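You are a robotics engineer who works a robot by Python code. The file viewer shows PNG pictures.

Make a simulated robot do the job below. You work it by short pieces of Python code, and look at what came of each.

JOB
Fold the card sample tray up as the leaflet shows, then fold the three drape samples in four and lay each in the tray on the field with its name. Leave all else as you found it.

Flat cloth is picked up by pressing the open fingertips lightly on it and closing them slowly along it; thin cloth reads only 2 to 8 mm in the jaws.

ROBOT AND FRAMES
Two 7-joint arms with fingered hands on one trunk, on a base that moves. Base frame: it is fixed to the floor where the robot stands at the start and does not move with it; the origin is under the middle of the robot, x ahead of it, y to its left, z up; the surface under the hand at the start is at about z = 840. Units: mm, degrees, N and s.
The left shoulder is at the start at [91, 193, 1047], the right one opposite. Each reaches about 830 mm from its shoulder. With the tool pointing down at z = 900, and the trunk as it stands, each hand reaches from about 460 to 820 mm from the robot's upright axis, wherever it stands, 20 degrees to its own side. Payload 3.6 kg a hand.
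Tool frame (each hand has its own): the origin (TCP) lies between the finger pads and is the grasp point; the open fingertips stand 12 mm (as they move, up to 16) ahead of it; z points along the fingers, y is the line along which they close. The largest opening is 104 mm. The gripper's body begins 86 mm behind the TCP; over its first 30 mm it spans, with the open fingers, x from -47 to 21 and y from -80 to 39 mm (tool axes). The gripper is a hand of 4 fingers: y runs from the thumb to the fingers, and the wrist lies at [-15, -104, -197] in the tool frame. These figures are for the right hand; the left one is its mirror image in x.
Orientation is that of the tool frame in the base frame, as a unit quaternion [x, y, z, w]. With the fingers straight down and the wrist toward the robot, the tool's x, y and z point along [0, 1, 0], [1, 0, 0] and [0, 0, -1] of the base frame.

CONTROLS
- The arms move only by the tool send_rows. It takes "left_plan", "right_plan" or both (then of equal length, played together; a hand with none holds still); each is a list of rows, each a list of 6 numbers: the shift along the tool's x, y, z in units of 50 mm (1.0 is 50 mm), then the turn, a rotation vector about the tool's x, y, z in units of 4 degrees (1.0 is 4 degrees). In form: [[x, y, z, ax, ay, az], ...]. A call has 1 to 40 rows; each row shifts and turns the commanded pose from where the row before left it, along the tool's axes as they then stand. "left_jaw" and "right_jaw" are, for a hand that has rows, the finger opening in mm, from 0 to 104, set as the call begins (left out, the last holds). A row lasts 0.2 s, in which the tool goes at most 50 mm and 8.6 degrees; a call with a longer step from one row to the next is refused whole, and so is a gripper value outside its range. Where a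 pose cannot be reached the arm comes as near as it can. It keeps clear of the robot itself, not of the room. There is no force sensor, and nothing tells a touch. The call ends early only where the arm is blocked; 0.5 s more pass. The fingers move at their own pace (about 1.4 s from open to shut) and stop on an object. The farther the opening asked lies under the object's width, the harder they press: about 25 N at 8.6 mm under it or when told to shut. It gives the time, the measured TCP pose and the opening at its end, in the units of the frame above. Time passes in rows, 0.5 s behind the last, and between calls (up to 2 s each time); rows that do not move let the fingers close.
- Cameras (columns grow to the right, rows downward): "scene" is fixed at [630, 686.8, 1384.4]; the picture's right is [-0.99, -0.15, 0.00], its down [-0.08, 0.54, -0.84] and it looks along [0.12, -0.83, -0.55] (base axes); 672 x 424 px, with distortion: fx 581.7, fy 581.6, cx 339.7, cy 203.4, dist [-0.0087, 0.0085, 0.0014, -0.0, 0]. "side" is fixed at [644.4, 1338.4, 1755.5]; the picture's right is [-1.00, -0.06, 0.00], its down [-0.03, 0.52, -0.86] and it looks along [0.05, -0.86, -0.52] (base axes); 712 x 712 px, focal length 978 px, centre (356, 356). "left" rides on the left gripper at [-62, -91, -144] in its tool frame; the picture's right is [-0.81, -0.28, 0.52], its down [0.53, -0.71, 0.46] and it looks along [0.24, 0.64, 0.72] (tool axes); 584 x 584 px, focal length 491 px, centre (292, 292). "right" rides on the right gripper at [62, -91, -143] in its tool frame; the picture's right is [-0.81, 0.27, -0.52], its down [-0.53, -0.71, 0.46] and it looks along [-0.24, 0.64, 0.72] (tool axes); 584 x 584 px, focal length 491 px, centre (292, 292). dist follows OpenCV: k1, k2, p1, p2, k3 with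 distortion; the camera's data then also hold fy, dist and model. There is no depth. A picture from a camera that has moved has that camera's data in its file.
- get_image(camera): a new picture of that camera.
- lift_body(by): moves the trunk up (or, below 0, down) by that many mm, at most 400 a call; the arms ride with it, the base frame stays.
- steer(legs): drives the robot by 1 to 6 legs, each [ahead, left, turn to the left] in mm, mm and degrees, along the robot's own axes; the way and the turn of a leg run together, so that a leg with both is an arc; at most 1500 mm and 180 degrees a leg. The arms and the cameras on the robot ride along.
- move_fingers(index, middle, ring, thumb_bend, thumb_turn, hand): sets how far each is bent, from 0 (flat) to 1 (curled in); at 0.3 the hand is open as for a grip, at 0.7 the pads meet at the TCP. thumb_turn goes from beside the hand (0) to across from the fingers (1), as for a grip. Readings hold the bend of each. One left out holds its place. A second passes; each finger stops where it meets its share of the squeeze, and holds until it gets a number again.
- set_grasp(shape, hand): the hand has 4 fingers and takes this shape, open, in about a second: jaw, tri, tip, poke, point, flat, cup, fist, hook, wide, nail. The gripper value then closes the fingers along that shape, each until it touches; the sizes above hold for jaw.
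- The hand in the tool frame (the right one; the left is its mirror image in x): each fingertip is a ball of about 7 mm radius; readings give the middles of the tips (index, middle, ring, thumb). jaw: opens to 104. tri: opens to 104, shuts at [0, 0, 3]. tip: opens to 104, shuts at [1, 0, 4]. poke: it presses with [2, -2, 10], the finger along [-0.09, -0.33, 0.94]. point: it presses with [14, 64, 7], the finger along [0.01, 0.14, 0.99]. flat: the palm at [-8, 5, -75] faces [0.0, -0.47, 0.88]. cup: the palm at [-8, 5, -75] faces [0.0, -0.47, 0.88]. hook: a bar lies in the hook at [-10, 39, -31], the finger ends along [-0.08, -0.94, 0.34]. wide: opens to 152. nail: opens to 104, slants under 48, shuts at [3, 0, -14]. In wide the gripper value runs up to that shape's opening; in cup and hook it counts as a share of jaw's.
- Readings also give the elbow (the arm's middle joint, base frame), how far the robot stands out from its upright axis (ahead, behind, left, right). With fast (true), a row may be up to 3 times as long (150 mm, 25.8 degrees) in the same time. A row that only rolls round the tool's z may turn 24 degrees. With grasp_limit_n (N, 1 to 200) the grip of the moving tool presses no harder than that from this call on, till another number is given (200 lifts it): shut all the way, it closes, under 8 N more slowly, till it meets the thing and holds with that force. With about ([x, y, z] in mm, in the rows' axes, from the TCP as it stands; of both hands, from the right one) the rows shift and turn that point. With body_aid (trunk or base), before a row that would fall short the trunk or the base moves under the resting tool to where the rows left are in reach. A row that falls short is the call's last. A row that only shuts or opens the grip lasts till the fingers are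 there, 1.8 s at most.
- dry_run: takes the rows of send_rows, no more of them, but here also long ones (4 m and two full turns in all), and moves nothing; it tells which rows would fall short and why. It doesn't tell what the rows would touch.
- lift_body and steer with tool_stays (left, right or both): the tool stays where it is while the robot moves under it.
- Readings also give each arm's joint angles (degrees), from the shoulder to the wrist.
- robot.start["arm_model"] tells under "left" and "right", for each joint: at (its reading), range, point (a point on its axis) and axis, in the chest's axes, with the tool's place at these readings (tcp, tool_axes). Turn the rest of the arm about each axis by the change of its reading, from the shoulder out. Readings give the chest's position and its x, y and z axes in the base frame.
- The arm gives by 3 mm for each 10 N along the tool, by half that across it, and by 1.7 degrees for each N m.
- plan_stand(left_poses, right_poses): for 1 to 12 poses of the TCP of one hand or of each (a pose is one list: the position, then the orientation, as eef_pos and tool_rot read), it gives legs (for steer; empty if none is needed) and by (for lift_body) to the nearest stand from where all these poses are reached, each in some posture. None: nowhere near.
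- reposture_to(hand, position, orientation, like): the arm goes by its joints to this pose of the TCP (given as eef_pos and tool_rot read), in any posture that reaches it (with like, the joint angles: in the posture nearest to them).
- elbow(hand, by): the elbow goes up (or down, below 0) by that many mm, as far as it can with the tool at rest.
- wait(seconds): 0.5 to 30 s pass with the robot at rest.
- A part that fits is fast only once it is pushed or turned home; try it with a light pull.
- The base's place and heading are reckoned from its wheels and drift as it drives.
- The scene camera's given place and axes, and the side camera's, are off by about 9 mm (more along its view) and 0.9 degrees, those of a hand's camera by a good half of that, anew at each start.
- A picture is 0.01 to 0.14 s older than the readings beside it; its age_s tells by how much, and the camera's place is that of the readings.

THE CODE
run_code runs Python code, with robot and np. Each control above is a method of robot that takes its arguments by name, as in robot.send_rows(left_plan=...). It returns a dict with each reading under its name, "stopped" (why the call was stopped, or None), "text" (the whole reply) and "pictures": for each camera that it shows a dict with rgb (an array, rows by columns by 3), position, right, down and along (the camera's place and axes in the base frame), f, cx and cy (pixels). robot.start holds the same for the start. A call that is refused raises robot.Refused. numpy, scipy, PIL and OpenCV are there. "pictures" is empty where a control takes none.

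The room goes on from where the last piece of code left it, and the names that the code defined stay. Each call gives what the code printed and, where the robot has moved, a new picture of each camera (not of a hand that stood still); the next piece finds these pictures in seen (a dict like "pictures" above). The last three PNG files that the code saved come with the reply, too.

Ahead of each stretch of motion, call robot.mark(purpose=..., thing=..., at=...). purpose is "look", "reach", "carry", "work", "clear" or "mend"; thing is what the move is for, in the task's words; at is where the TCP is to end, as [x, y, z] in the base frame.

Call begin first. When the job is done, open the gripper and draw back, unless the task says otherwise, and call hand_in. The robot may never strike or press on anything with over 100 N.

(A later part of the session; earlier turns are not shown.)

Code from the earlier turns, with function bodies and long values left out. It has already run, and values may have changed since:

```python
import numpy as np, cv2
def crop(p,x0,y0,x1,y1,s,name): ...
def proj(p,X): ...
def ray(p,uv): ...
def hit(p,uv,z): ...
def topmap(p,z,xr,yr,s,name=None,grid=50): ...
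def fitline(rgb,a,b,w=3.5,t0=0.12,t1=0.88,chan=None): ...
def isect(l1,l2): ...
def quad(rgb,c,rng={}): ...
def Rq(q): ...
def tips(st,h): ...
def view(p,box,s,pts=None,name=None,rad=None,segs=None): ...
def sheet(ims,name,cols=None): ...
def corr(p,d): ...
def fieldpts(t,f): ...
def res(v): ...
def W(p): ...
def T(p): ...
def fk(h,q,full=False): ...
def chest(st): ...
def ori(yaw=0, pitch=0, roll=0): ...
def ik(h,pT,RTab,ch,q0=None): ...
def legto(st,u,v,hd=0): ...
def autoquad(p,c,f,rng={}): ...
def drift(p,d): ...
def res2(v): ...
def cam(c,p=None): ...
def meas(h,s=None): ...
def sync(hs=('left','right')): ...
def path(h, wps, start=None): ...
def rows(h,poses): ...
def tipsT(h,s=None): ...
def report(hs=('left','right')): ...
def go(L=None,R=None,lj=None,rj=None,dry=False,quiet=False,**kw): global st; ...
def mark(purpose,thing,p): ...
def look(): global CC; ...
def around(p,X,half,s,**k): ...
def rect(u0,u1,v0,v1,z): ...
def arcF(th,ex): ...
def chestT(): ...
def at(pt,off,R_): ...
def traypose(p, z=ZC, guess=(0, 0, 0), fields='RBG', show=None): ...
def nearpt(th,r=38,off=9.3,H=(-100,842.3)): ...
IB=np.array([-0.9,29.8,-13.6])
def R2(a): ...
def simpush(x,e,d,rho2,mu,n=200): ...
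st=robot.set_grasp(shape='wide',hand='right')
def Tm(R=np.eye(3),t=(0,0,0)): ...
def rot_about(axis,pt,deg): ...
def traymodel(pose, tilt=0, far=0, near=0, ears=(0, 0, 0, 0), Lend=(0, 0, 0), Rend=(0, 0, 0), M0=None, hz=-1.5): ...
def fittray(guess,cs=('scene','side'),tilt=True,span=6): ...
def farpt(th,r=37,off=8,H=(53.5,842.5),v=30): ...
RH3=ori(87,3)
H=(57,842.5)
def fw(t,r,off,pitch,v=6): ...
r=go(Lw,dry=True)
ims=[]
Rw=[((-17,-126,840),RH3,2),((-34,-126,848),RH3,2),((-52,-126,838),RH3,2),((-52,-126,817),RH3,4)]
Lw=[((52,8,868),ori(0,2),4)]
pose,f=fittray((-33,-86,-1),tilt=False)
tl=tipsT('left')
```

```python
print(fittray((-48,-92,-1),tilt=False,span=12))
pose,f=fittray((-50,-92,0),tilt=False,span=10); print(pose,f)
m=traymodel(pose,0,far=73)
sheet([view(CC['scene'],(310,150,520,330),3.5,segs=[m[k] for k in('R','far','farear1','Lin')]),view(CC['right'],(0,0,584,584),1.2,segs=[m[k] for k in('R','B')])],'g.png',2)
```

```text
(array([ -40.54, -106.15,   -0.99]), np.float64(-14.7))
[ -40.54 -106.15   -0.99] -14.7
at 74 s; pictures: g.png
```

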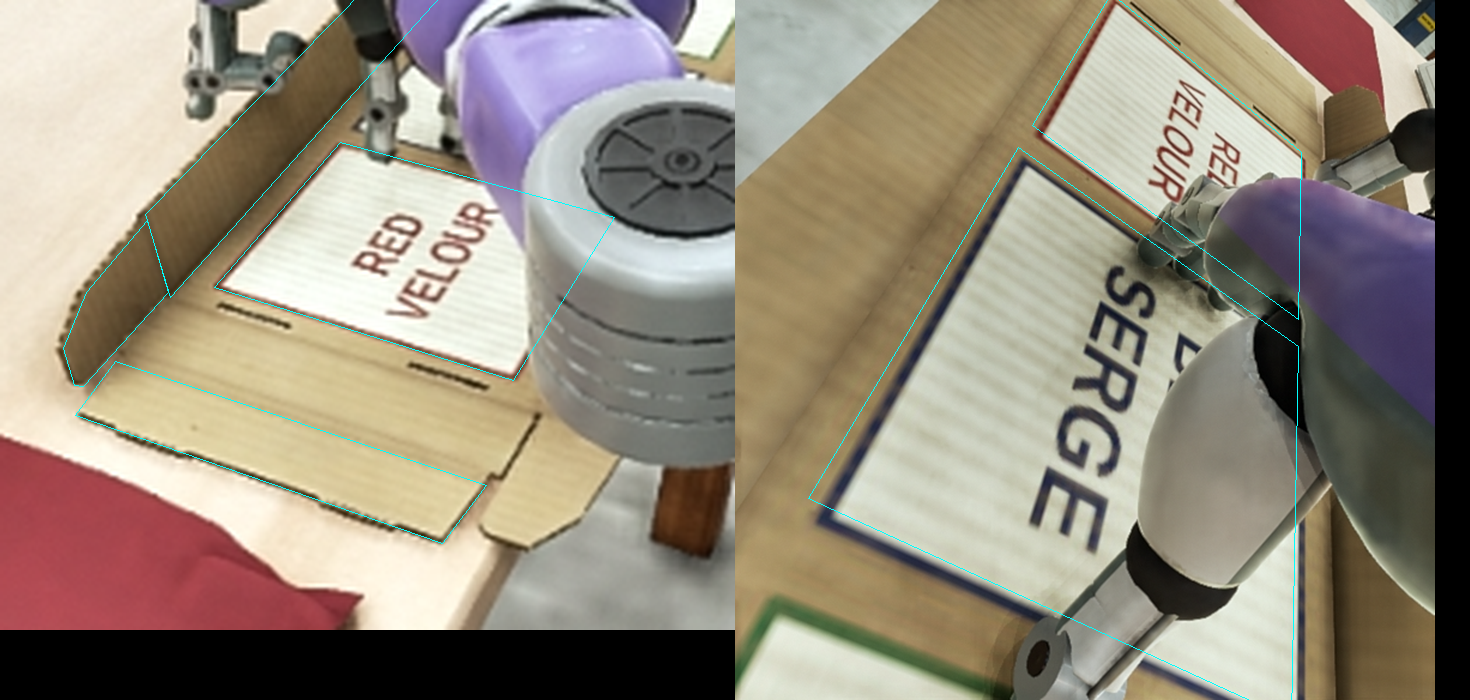

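```python
IU=np.array([-0.6,47.1,4.4]); R8=ori(0,8); H=(50,843)
def fw2(t,r,F,v=6):
    p=farpt(t,r,9.5,H,v); a=np.radians(t)
    return at(p+[-0.23*F*np.sin(a),0,0.33*F*np.cos(a)],IU,R8),R8
Lw=[fw2(70,39,0)+(3,),fw2(95,39,13)+(2,),fw2(120,38,27)+(2,),fw2(145,37,32)+(2,),fw2(167,37,34)+(3,)]
r=go(Lw,dry=True)
assert 'every row' in r['text']
mark('work','card sample tray, far long wall',Lw[-1][0])
go(Lw); report(['right'])
look(); pose,f=fittray(pose,tilt=False); print(pose,f)
ims=[]
for a_ in(160,170):
    m=traymodel(pose,0,far=a_,hz=0); ims.append(view(CC['scene'],(320,170,440,290),5,segs=[m[k] for k in('R','far','farear1')]))
sheet(ims,'g.png',2)
```

```text
left rows 12 max step [11.4  2. ]
every row is in reach
left fingertips at the last pose, as now bent (base frame): [[637.0, -159.0, 850.0], [599.0, -136.0, 907.0], [603.0, -120.0, 917.0], [549.0, -127.0, 864.0]]
t 77.2 stopped None
left pos [-24.5   5.1 875. ] err [ 7.2 -1.5 14.4] rot err [-0.3 -3.5  0.4] open 80.7 q [117.0, 23.0, -74.1, 103.2, 53.2, -95.9, 73.7]
   tips [[26.8, 6.7, 868.2], [-25.4, 14.0, 922.5], [-26.9, 30.3, 931.5], [-72.6, 4.8, 875.7]] tool [[1.2, 51.7, 2.8], [8.6, -4.5, -47.3], [24.8, -6.6, -56.3], [0.0, -48.0, 3.0]]
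>> left joints allow a turn about the tool's z of: [140.0, -110.0]
t 77.2 stopped None
right pos [ -51.  -122.   833.9] err [ 1.   4.  16.9] rot err [ 3.6 -1.5  0. ] open 151.7 q [-38.6, 133.3, 63.7, 94.0, 132.7, -50.0, -60.1]
   tips [[-53.1, -39.6, 849.1], [-35.4, -39.0, 849.3], [-20.7, -39.6, 852.9], [-54.8, -206.2, 849.5]] tool [[6.1, 82.4, -14.3], [-11.6, 83.9, -14.1], [-26.4, 84.1, -17.4], [-0.9, -84.1, -16.6]]
>> left joints allow a turn about the tool's z of: [140.0, -110.0]
[ -42.84 -106.21   -0.42] -11.1
at 77 s; pictures: scene, right, left, side, g.png
```

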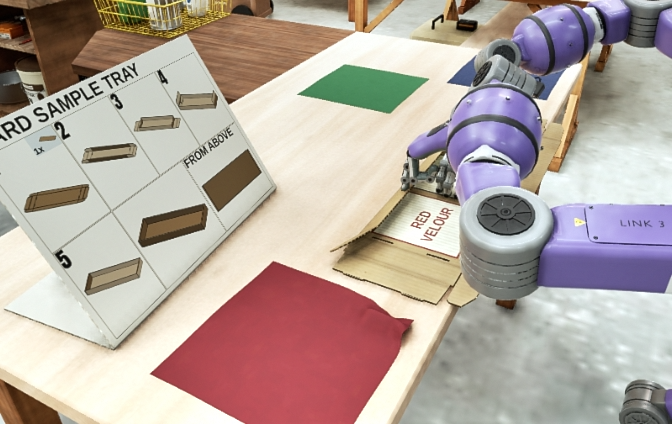

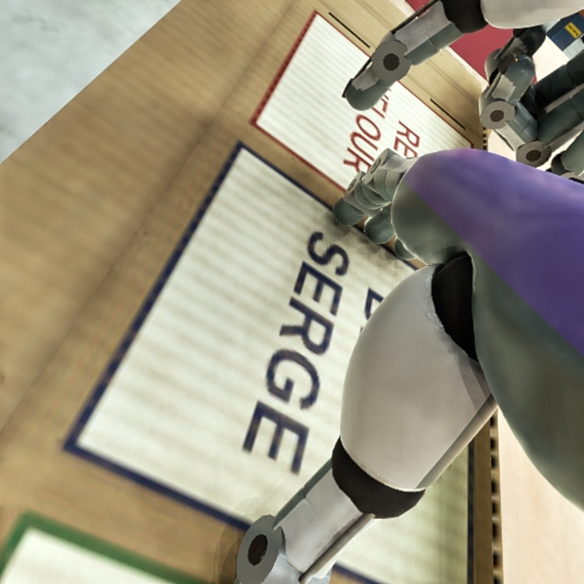

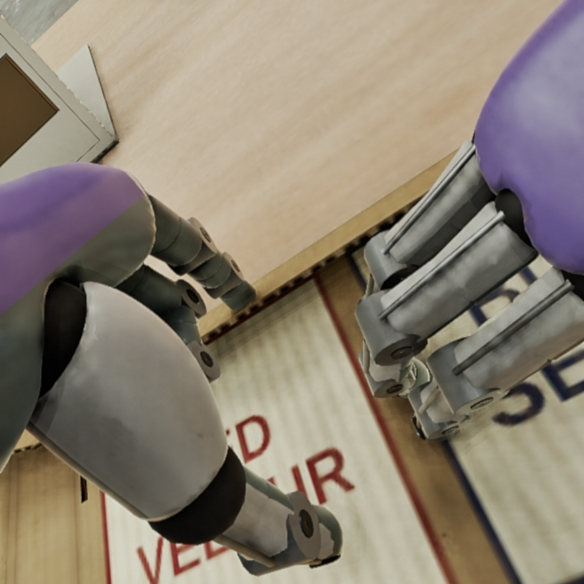

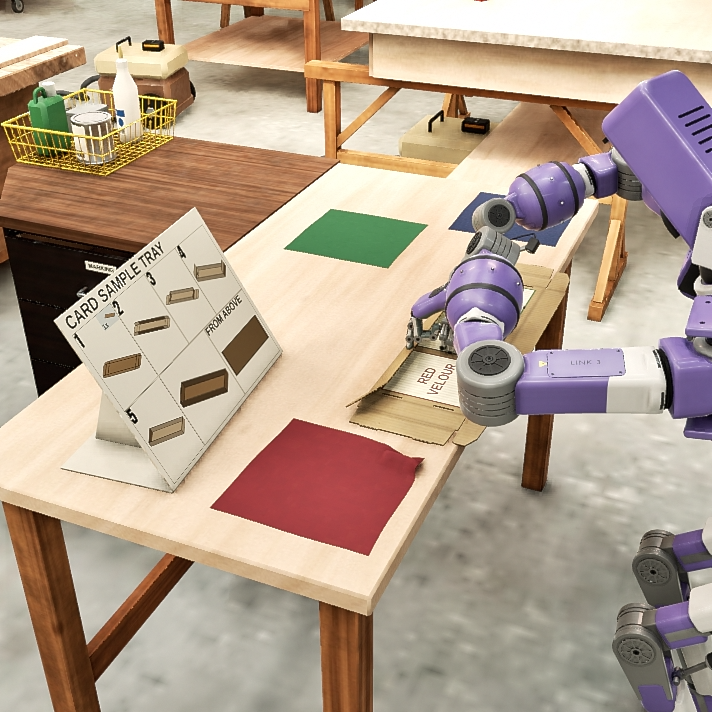

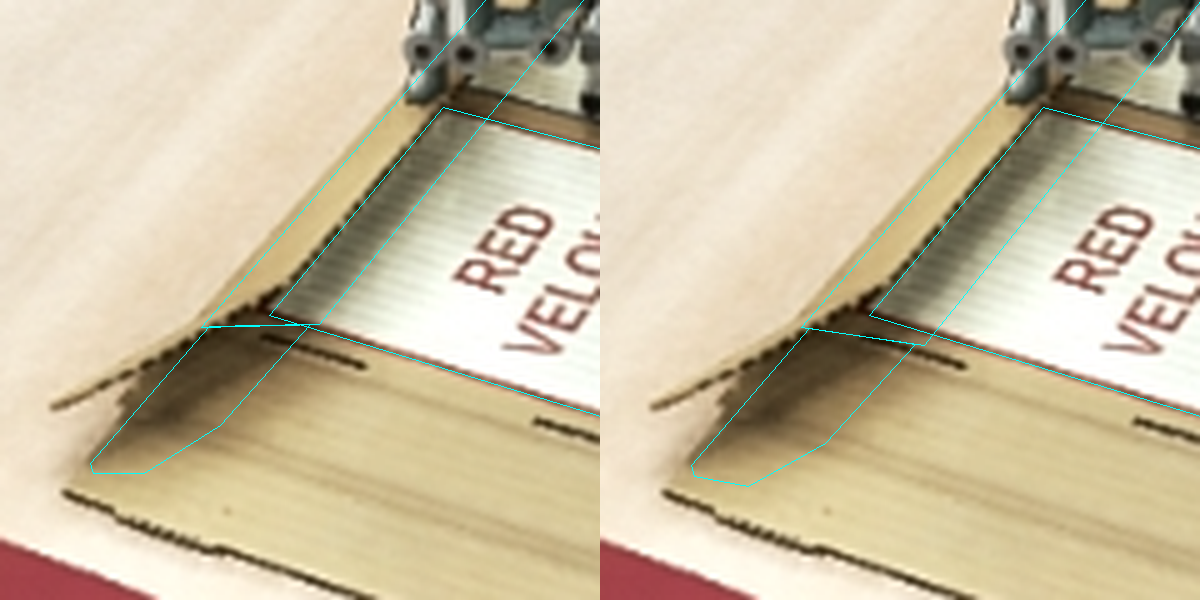

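```python
H=(48.5,843)
Lw=[fw2(138,36,8)+(2,),fw2(112,38,0)+(2,),fw2(85,39,0)+(2,),(at((80,6,884),IU,R8),R8,2)]
mark('clear','card sample tray, far long wall',Lw[-1][0])
go(Lw)
look(); pose,f=fittray(pose,tilt=False); print(pose,f)
ims=[]
for a_ in(72,78,84):
    m=traymodel(pose,0,far=a_,hz=0); ims.append(view(CC['scene'],(315,160,435,280),4,segs=[m[k] for k in('R','far','farear1')]))
sheet(ims,'g.png',3)
```

```text
t 79.8 stopped None
left pos [ 34.1   4.7 894.6] err [ 0.1 -1.9 -0.3] rot err [ 0.1 -0.3 -0.1] open 81.8 q [120.9, 17.5, -73.1, 83.8, 57.5, -91.7, 61.4]
   tips [[81.6, 4.5, 884.1], [36.0, 13.2, 942.1], [35.1, 29.4, 951.3], [-13.9, 4.7, 898.0]] tool [[-0.2, 48.5, 4.1], [8.6, -4.5, -47.3], [24.8, -6.6, -56.3], [0.0, -48.0, 3.0]]
>> left joints allow a turn about the tool's z of: [100.0, -80.0]
[ -40.78 -106.25   -1.01] -15.7
at 80 s; pictures: scene, left, side, g.png
```

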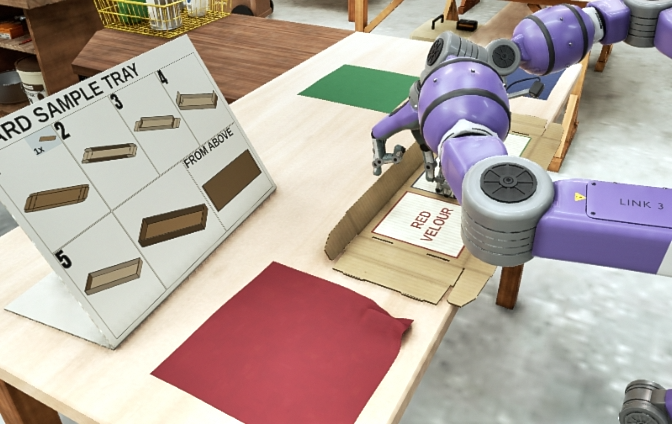

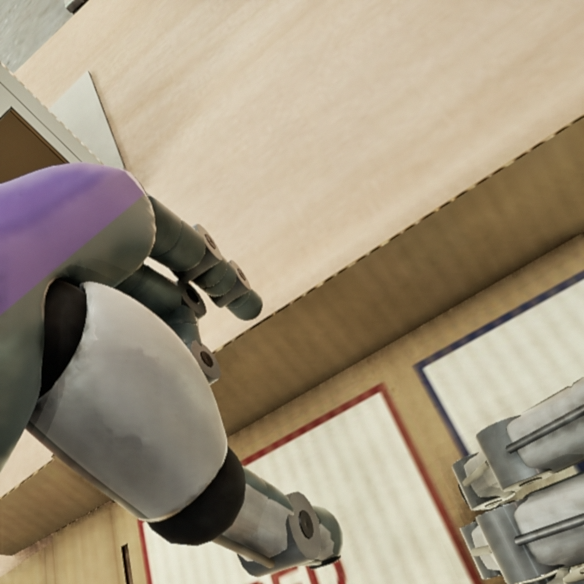

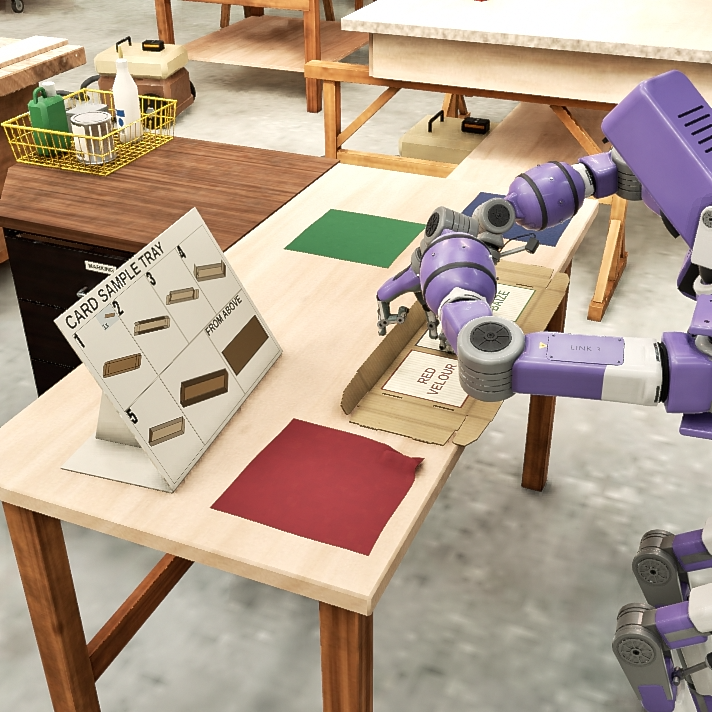

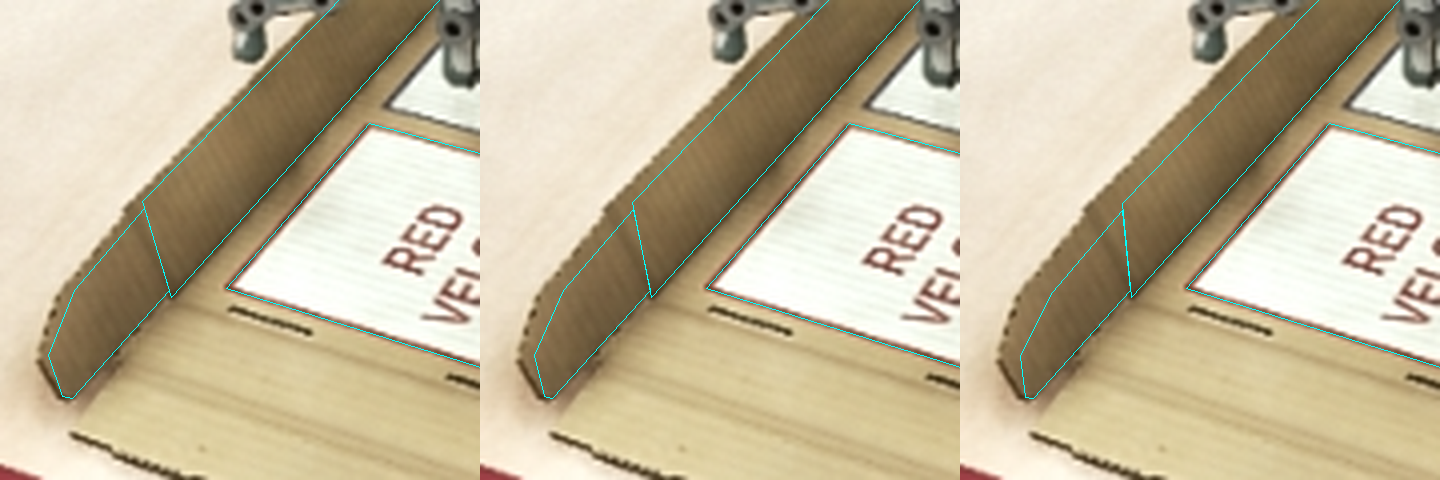

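```python
TB=np.array([-0.5,-30.3,-14.8])
def nw(t,r,F,pitch,v,yaw,H=(-126,843),off=9.7):
    a=np.radians(t); R_=ori(yaw,pitch)
    p=np.array([H[0]-r*np.cos(a)-off*np.sin(a)+0.22*F*np.sin(a),v,H[1]+r*np.sin(a)-off*np.cos(a)+0.35*F*np.cos(a)])
    return at(p,TB,R_),R_
for v,yaw in[(8,0),(8,8),(4,-8),(0,5)]:
    Rn=ori(yaw,-23); 
    q,e,m=ik('left',at((-178,v,840),TB,Rn),Rn,chestT(),np.array(st['left_joint angles'])); print(v,yaw,q.round(),round(e,1))
    La=[((20,20,915),ori(yaw/3,2),2),(at((-130,20,890),TB,ori(yaw,-13)),ori(yaw,-13),5),(at((-177,v,856),TB,Rn),Rn,4),(at((-178,v,832),TB,Rn),Rn,3),(at((-162,v,831),TB,Rn),Rn,2)]
    r=go(La,dry=True)
```

```text
8 0 [ 129.   19. -110.  141.   27. -110.  121.] 0.0
left rows 16 max step [29.7  3. ]
every row is in reach
left fingertips at the last pose, as now bent (base frame): [[547.0, -124.0, 844.0], [486.0, -93.0, 870.0], [485.0, -76.0, 877.0], [463.0, -94.0, 807.0]]
8 8 [ 137.   11. -116.  139.   39. -111.  136.] 0.0
left rows 16 max step [29.8  3.3]
every row is in reach
left fingertips at the last pose, as now bent (base frame): [[550.0, -114.0, 844.0], [485.0, -91.0, 870.0], [482.0, -74.0, 877.0], [463.0, -96.0, 807.0]]
4 -8 [ 113.   26.  -98.  143.   14. -107.   99.] 0.0
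left rows 16 max step [29.8  3.3]
every row is in reach
left fingertips at the last pose, as now bent (base frame): [[541.0, -139.0, 844.0], [485.0, -99.0, 870.0], [487.0, -82.0, 877.0], [463.0, -97.0, 807.0]]
0 5 [ 135.   12. -114.  138.   36. -110.  132.] 0.0
left rows 16 max step [29.8  3.1]
every row is in reach
left fingertips at the last pose, as now bent (base frame): [[546.0, -125.0, 844.0], [483.0, -100.0, 870.0], [481.0, -83.0, 877.0], [461.0, -103.0, 807.0]]
at 80 s; pictures: scene, side
```

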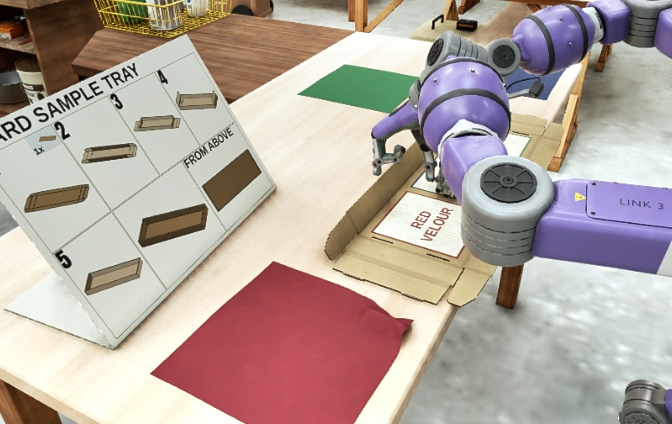

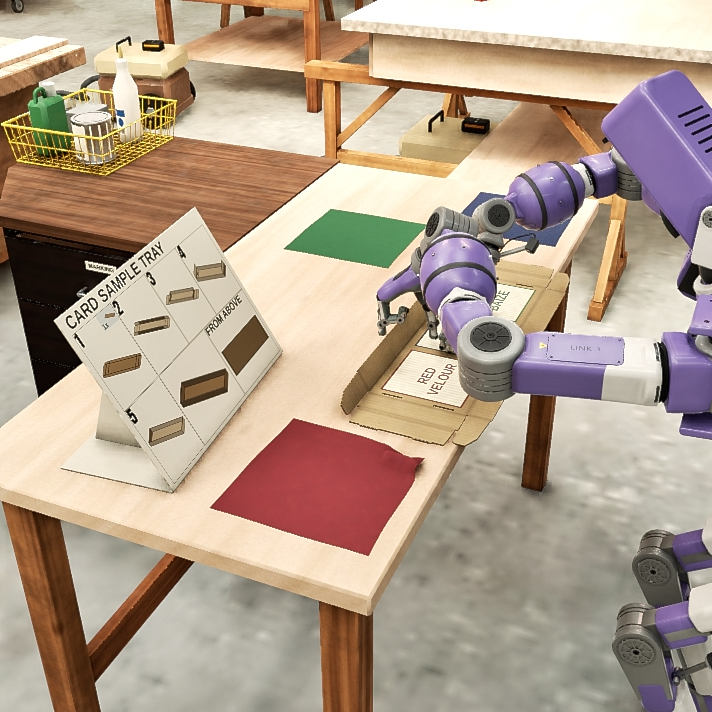

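```python
v,yaw=8,0; Rn=ori(yaw,-23)
La=[((33,12,916),ori(0,6),2),(at((-120,20,895),TB,ori(yaw,-12)),ori(yaw,-12),5),(at((-177,v,856),TB,Rn),Rn,4),(at((-177.5,v,832.5),TB,Rn),Rn,3),(at((-160,v,831.5),TB,Rn),Rn,3)]
mark('reach','card sample tray, under the near long wall',La[-1][0])
go(La,lj=46)
look(); pose,f=fittray(pose,tilt=False); print(pose,f); tl=tipsT('left')
m=traymodel(pose,0,far=66,hz=0)
sheet([view(CC['scene'],(315,160,435,280),6,segs=[m[k] for k in('R','far','farear1')]),around(CC['left'],tl[3],126,3,pts=tl[[0,3]],rad=7)],'e.png',2)
```

```text
t 83.7 stopped None
left pos [-126.8    6.7  828.7] err [-0.5 -1.8 -1. ] rot err [ 0.1 -0.2  0.1] open 46.3 q [119.9, 22.5, -104.1, 138.0, 19.5, -109.7, 110.5]
   tips [[-105.0, 5.3, 853.3], [-149.6, 15.2, 870.4], [-155.1, 31.4, 877.9], [-160.6, 5.8, 829.6]] tool [[-1.4, 29.7, -14.0], [8.6, -4.5, -47.3], [24.8, -6.6, -56.3], [-0.9, -30.7, -14.2]]
>> left joints allow a turn about the tool's z of: [100.0, -50.0]
[ -40.65 -106.14   -0.98] -21.9
at 84 s; pictures: scene, left, side, e.png
```

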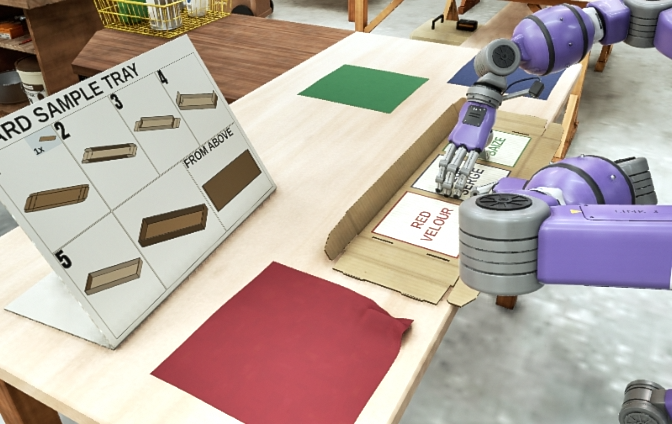

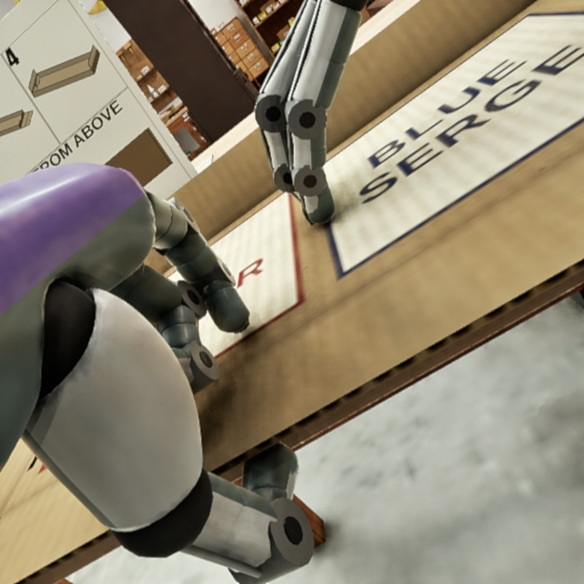

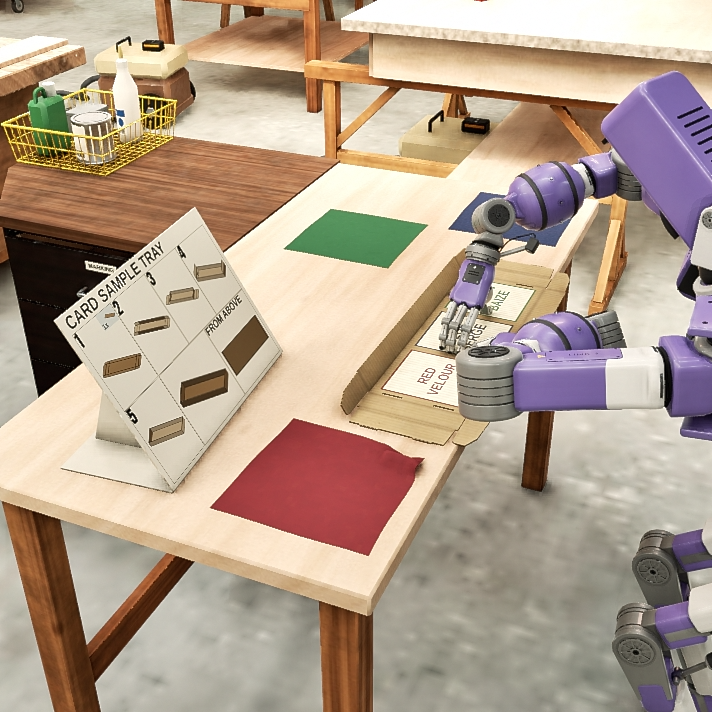

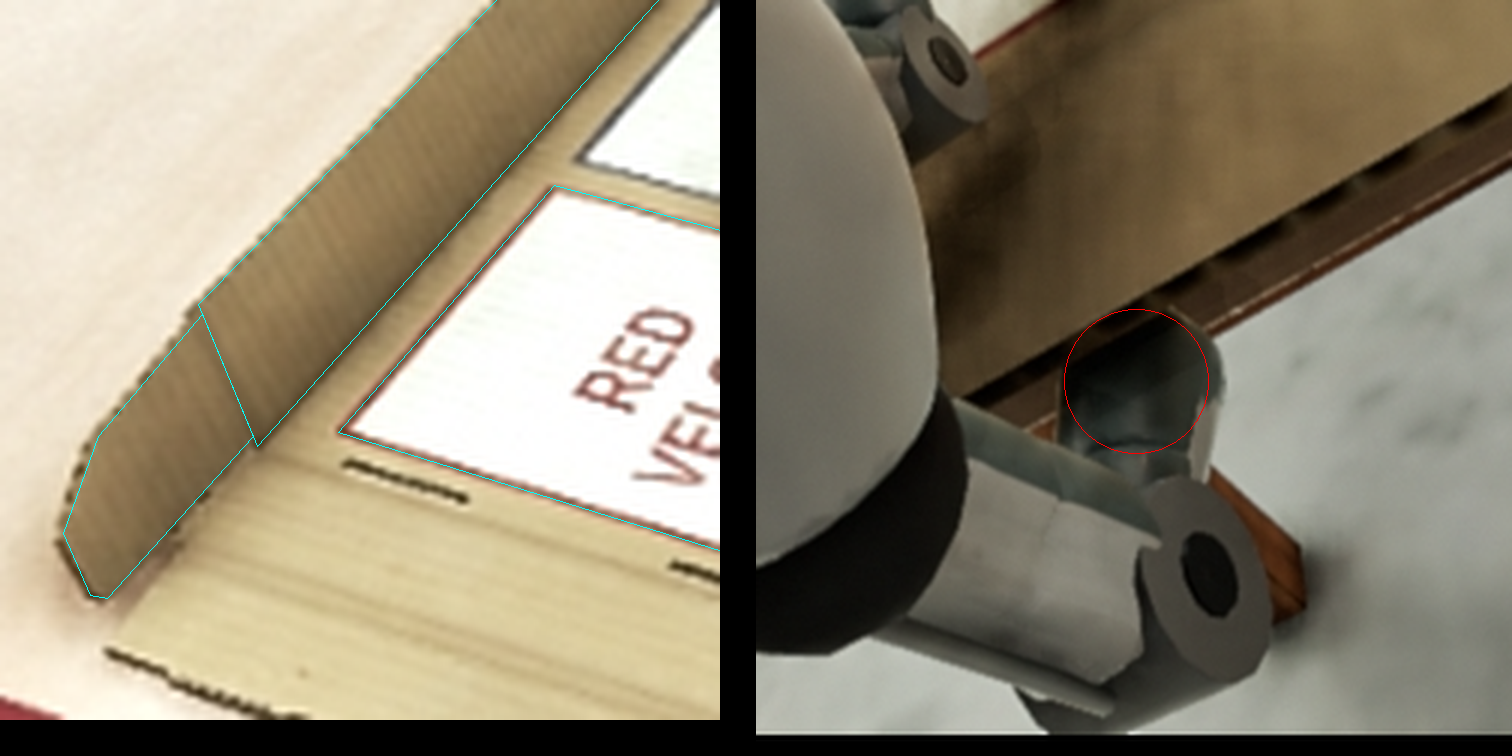

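```python
Lw=[nw(10,37,16,-23,8,0)+(2,),nw(25,38,23,-21,8,0)+(2,),nw(55,39,19,-13,8,0)+(3,)]
mark('work','card sample tray, near long wall',Lw[-1][0])
go(Lw); report(['right'])
look(); pose,f=fittray(pose,tilt=False); print(pose,f); tl=tipsT('left')
m=traymodel(pose,0,far=66,near=55,hz=0)
sheet([view(CC['side'],(400,330,540,470),5,segs=[m[k] for k in('R','near','nearear1')]),around(CC['left'],tl[3],126,3,pts=tl[[0,3]],rad=7)],'e.png',2)
```

```text
t 85.7 stopped None
left pos [-123.7    8.8  857.2] err [-3.7  0.3 -8.4] rot err [ 0.5 -0.8 -0.4] open 45.1 q [123.1, 25.6, -93.0, 135.7, 37.1, -104.9, 103.8]
   tips [[-98.2, 7.0, 877.9], [-139.3, 17.1, 902.1], [-143.4, 33.2, 910.5], [-156.2, 7.3, 863.5]] tool [[-1.4, 29.7, -14.0], [8.6, -4.5, -47.3], [24.8, -6.6, -56.3], [-1.6, -30.0, -13.9]]
>> left joints allow a turn about the tool's z of: [270.0, -60.0]
t 85.7 stopped None
right pos [ -48.6 -120.9  839.3] err [ 3.4  5.1 22.3] rot err [ 3.8 -2.  -0.4] open 152.1 q [-38.0, 133.3, 63.9, 94.1, 132.8, -50.0, -59.5]
   tips [[-50.7, -38.3, 855.8], [-31.2, -37.8, 855.0], [-17.8, -38.8, 858.9], [-52.9, -206.0, 853.1]] tool [[6.5, 82.6, -15.3], [-12.9, 84.2, -13.9], [-26.4, 84.1, -17.4], [-1.4, -85.0, -15.2]]
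>> left joints allow a turn about the tool's z of: [270.0, -60.0]
[ -36.25 -111.92   -1.24] -11.9
at 86 s; pictures: scene, right, left, side, e.png
```

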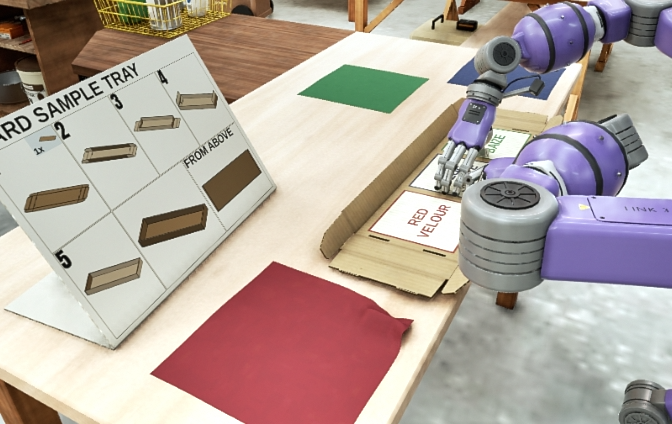

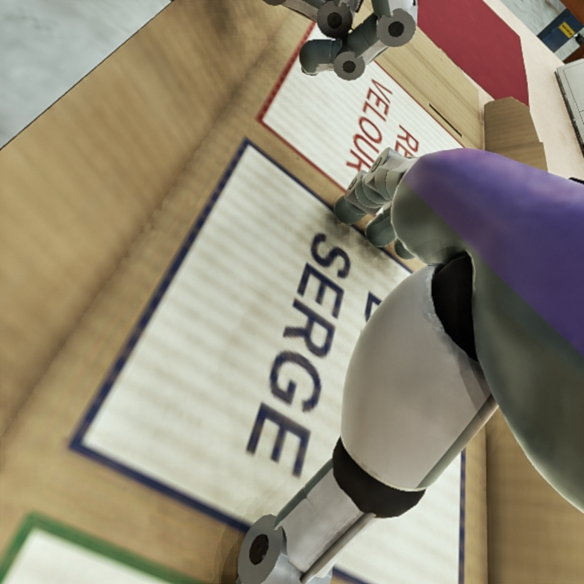

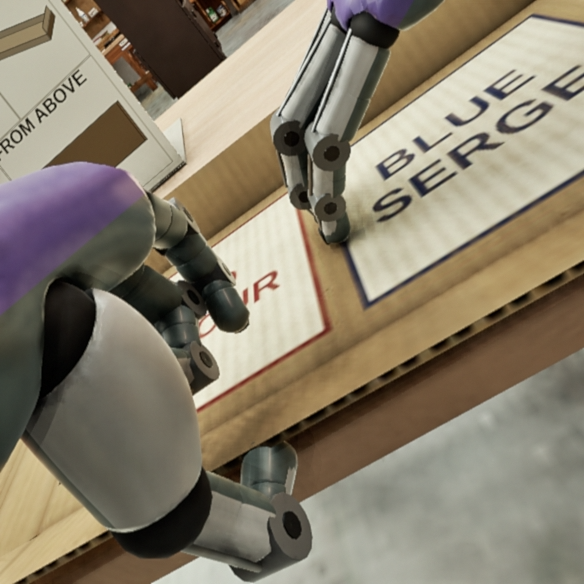

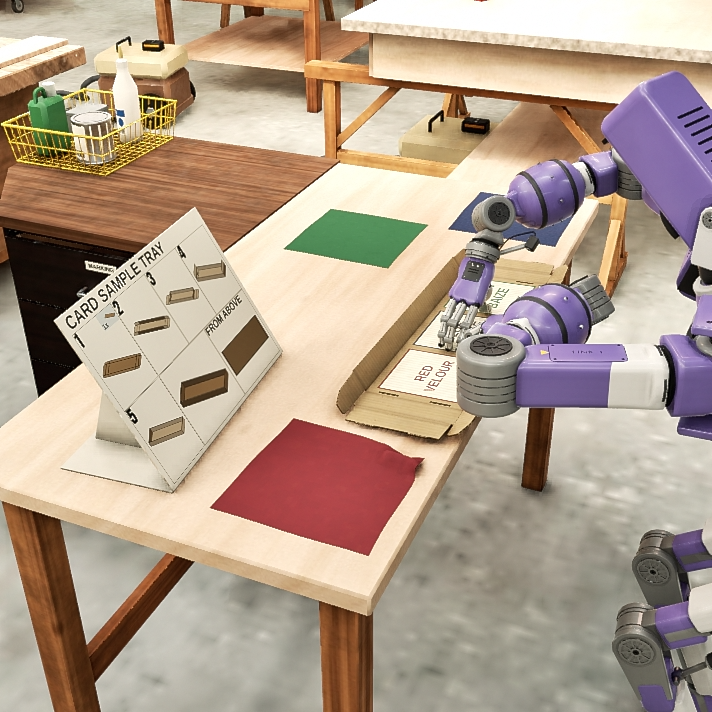

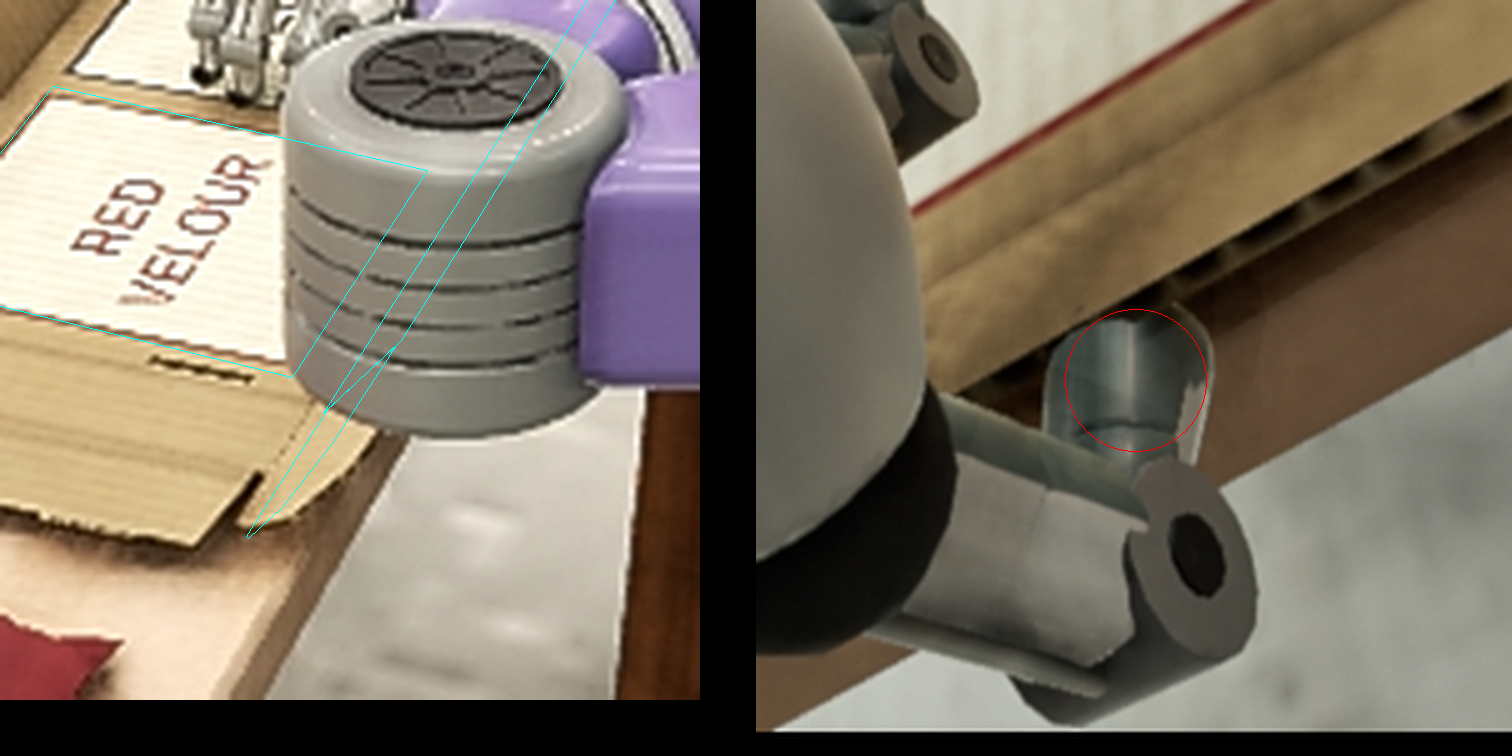

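```python
def th(u,z,pitch,v=8): R_=ori(0,pitch); return at((u,v,z),TB,R_),R_
Lw=[th(-147,870.5,-11)+(2,),th(-139,874,-7)+(2,),th(-125,878,-2)+(2,),th(-113,876,3)+(2,),th(-102,871,8)+(3,)]
mark('work','card sample tray, near long wall',Lw[-1][0])
go(Lw); report(['right'])
look(); pose,f=fittray((-37,-108,-1.2),tilt=False); print(pose,f); tl=tipsT('left')
m=traymodel(pose,0,far=66,near=125,hz=0)
sheet([view(CC['side'],(380,330,520,470),5,segs=[m[k] for k in('R','near','nearear1')]),view(CC['scene'],(380,190,520,330),5,segs=[m[k] for k in('R','near','nearear1')])],'e.png',2)
```

```text
t 88.5 stopped None
left pos [-77.6   7.7 856.1] err [-3.5 -0.8  4. ] rot err [ 0.1 -0.2 -0.2] open 45.7 q [122.6, 26.3, -84.2, 113.0, 60.4, -93.0, 84.5]
   tips [[-46.3, 6.2, 866.0], [-75.6, 16.2, 903.6], [-76.4, 32.4, 912.8], [-106.1, 7.0, 874.6]] tool [[-1.4, 29.7, -14.0], [8.6, -4.5, -47.3], [24.8, -6.6, -56.3], [-0.7, -30.8, -14.5]]
>> left joints allow a turn about the tool's z of: [210.0, -130.0]
t 88.5 stopped None
right pos [ -45.3 -121.6  835.1] err [ 6.7  4.4 18.1] rot err [ 3.6 -1.9 -1.8] open 152.1 q [-38.7, 133.6, 63.3, 93.6, 132.3, -48.7, -58.7]
   tips [[-44.4, -39.3, 850.7], [-26.9, -39.2, 850.1], [-12.4, -40.2, 854.3], [-53.7, -205.9, 849.9]] tool [[5.7, 82.2, -14.8], [-11.7, 83.8, -13.7], [-26.4, 84.1, -17.4], [0.8, -84.5, -15.9]]
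>> left joints allow a turn about the tool's z of: [210.0, -130.0]
[ -33.51 -106.96   -2.28] -13.6
at 89 s; pictures: scene, right, left, side, e.png
```

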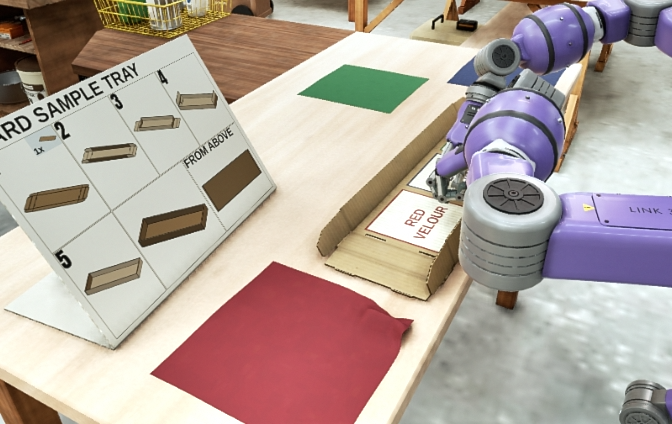

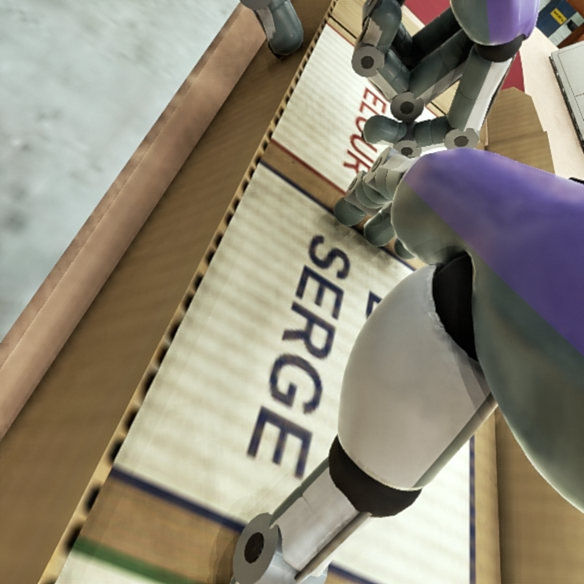

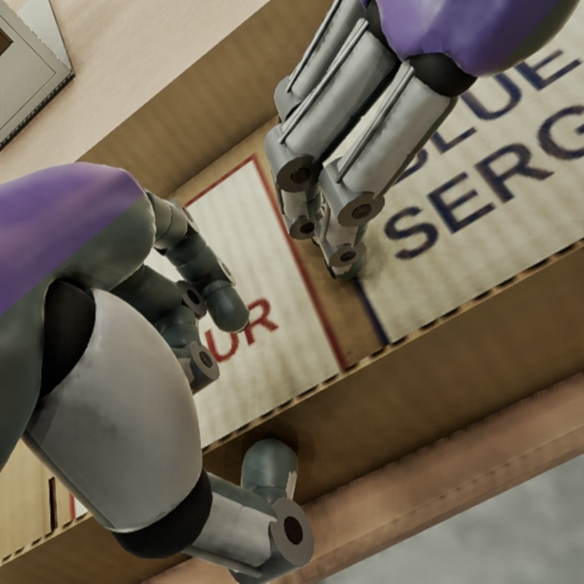

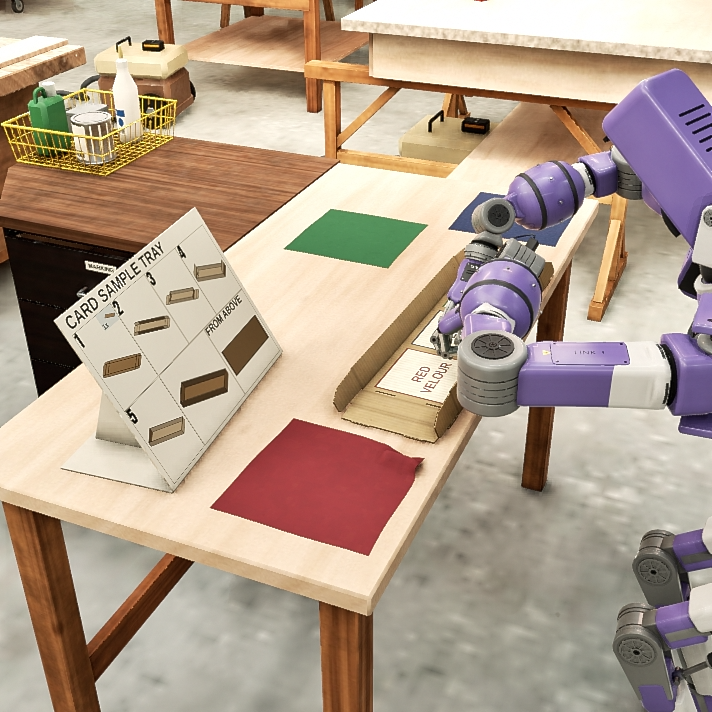

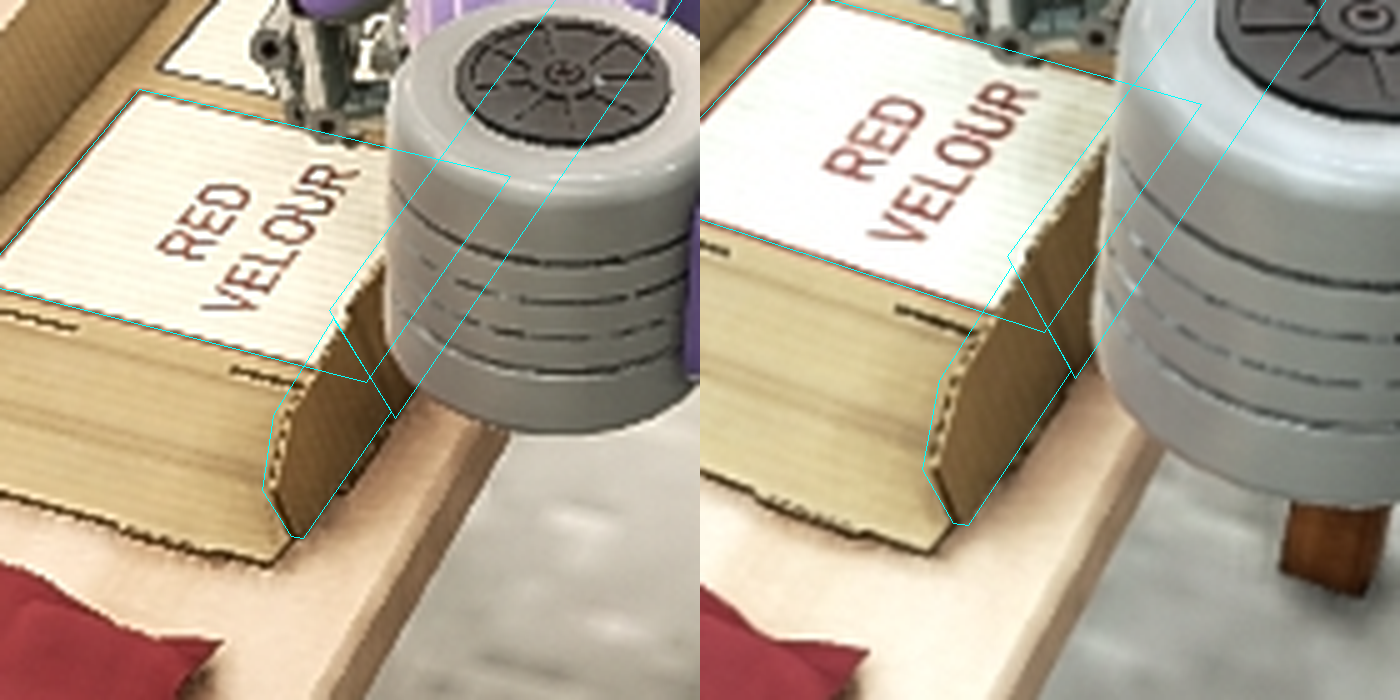

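```python
Lw=[th(-95.5,868,9)+(2,),(None,None,2),th(-113,878,6)+(3,),th(-130,880,3)+(3,),th(-148,878,0)+(3,),th(-156,884,0)+(2,)]
mark('work','card sample tray, near long wall',Lw[0][0])
go(Lw); report(['right'])
look(); pose,f=fittray((-36,-107,-1.8),tilt=False); print(pose,f)
ims=[]
for a_ in(62,68,74):
    m=traymodel(pose,0,far=65,near=a_,hz=0); ims.append(view(CC['right'],(0,0,360,480),1.4,segs=[m['R'],m['B'],np.linspace(m['near'][1],m['near'][2],20)[:13]]))
for a_ in(62,68,74):
    m=traymodel(pose,0,far=65,near=a_,hz=0); ims.append(view(CC['scene'],(390,210,490,320),5,segs=[m[k] for k in('R','near','nearear1')]))
sheet(ims,'e.png',3)
```

```text
t 92.6 stopped None
left pos [-125.6    6.5  868.3] err [ 0.1 -2.  -0.9] rot err [ 0.3 -0.2 -0.1] open 46.1 q [125.1, 26.5, -85.4, 128.5, 55.4, -100.7, 97.5]
   tips [[-95.9, 5.0, 882.4], [-130.2, 14.9, 915.6], [-132.3, 31.1, 924.7], [-156.4, 5.8, 882.7]] tool [[-1.4, 29.7, -14.0], [8.6, -4.5, -47.3], [24.8, -6.6, -56.3], [-0.7, -30.8, -14.5]]
>> left joints allow a turn about the tool's z of: [250.0, -120.0]
t 92.6 stopped None
right pos [ -45.8 -121.4  834.8] err [ 6.2  4.6 17.8] rot err [ 4.  -1.7 -1.7] open 152.1 q [-38.0, 133.1, 63.5, 94.3, 132.6, -49.0, -58.5]
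   tips [[-45.0, -39.3, 851.1], [-28.5, -39.6, 850.7], [-13.0, -40.1, 854.5], [-52.1, -205.5, 850.0]] tool [[5.7, 82.2, -14.8], [-10.8, 83.3, -14.0], [-26.4, 84.1, -17.4], [-1.1, -84.0, -16.8]]
>> left joints allow a turn about the tool's z of: [250.0, -120.0]
[ -33.58 -106.86   -2.27] -15.7
at 93 s; pictures: scene, left, side, e.png
```

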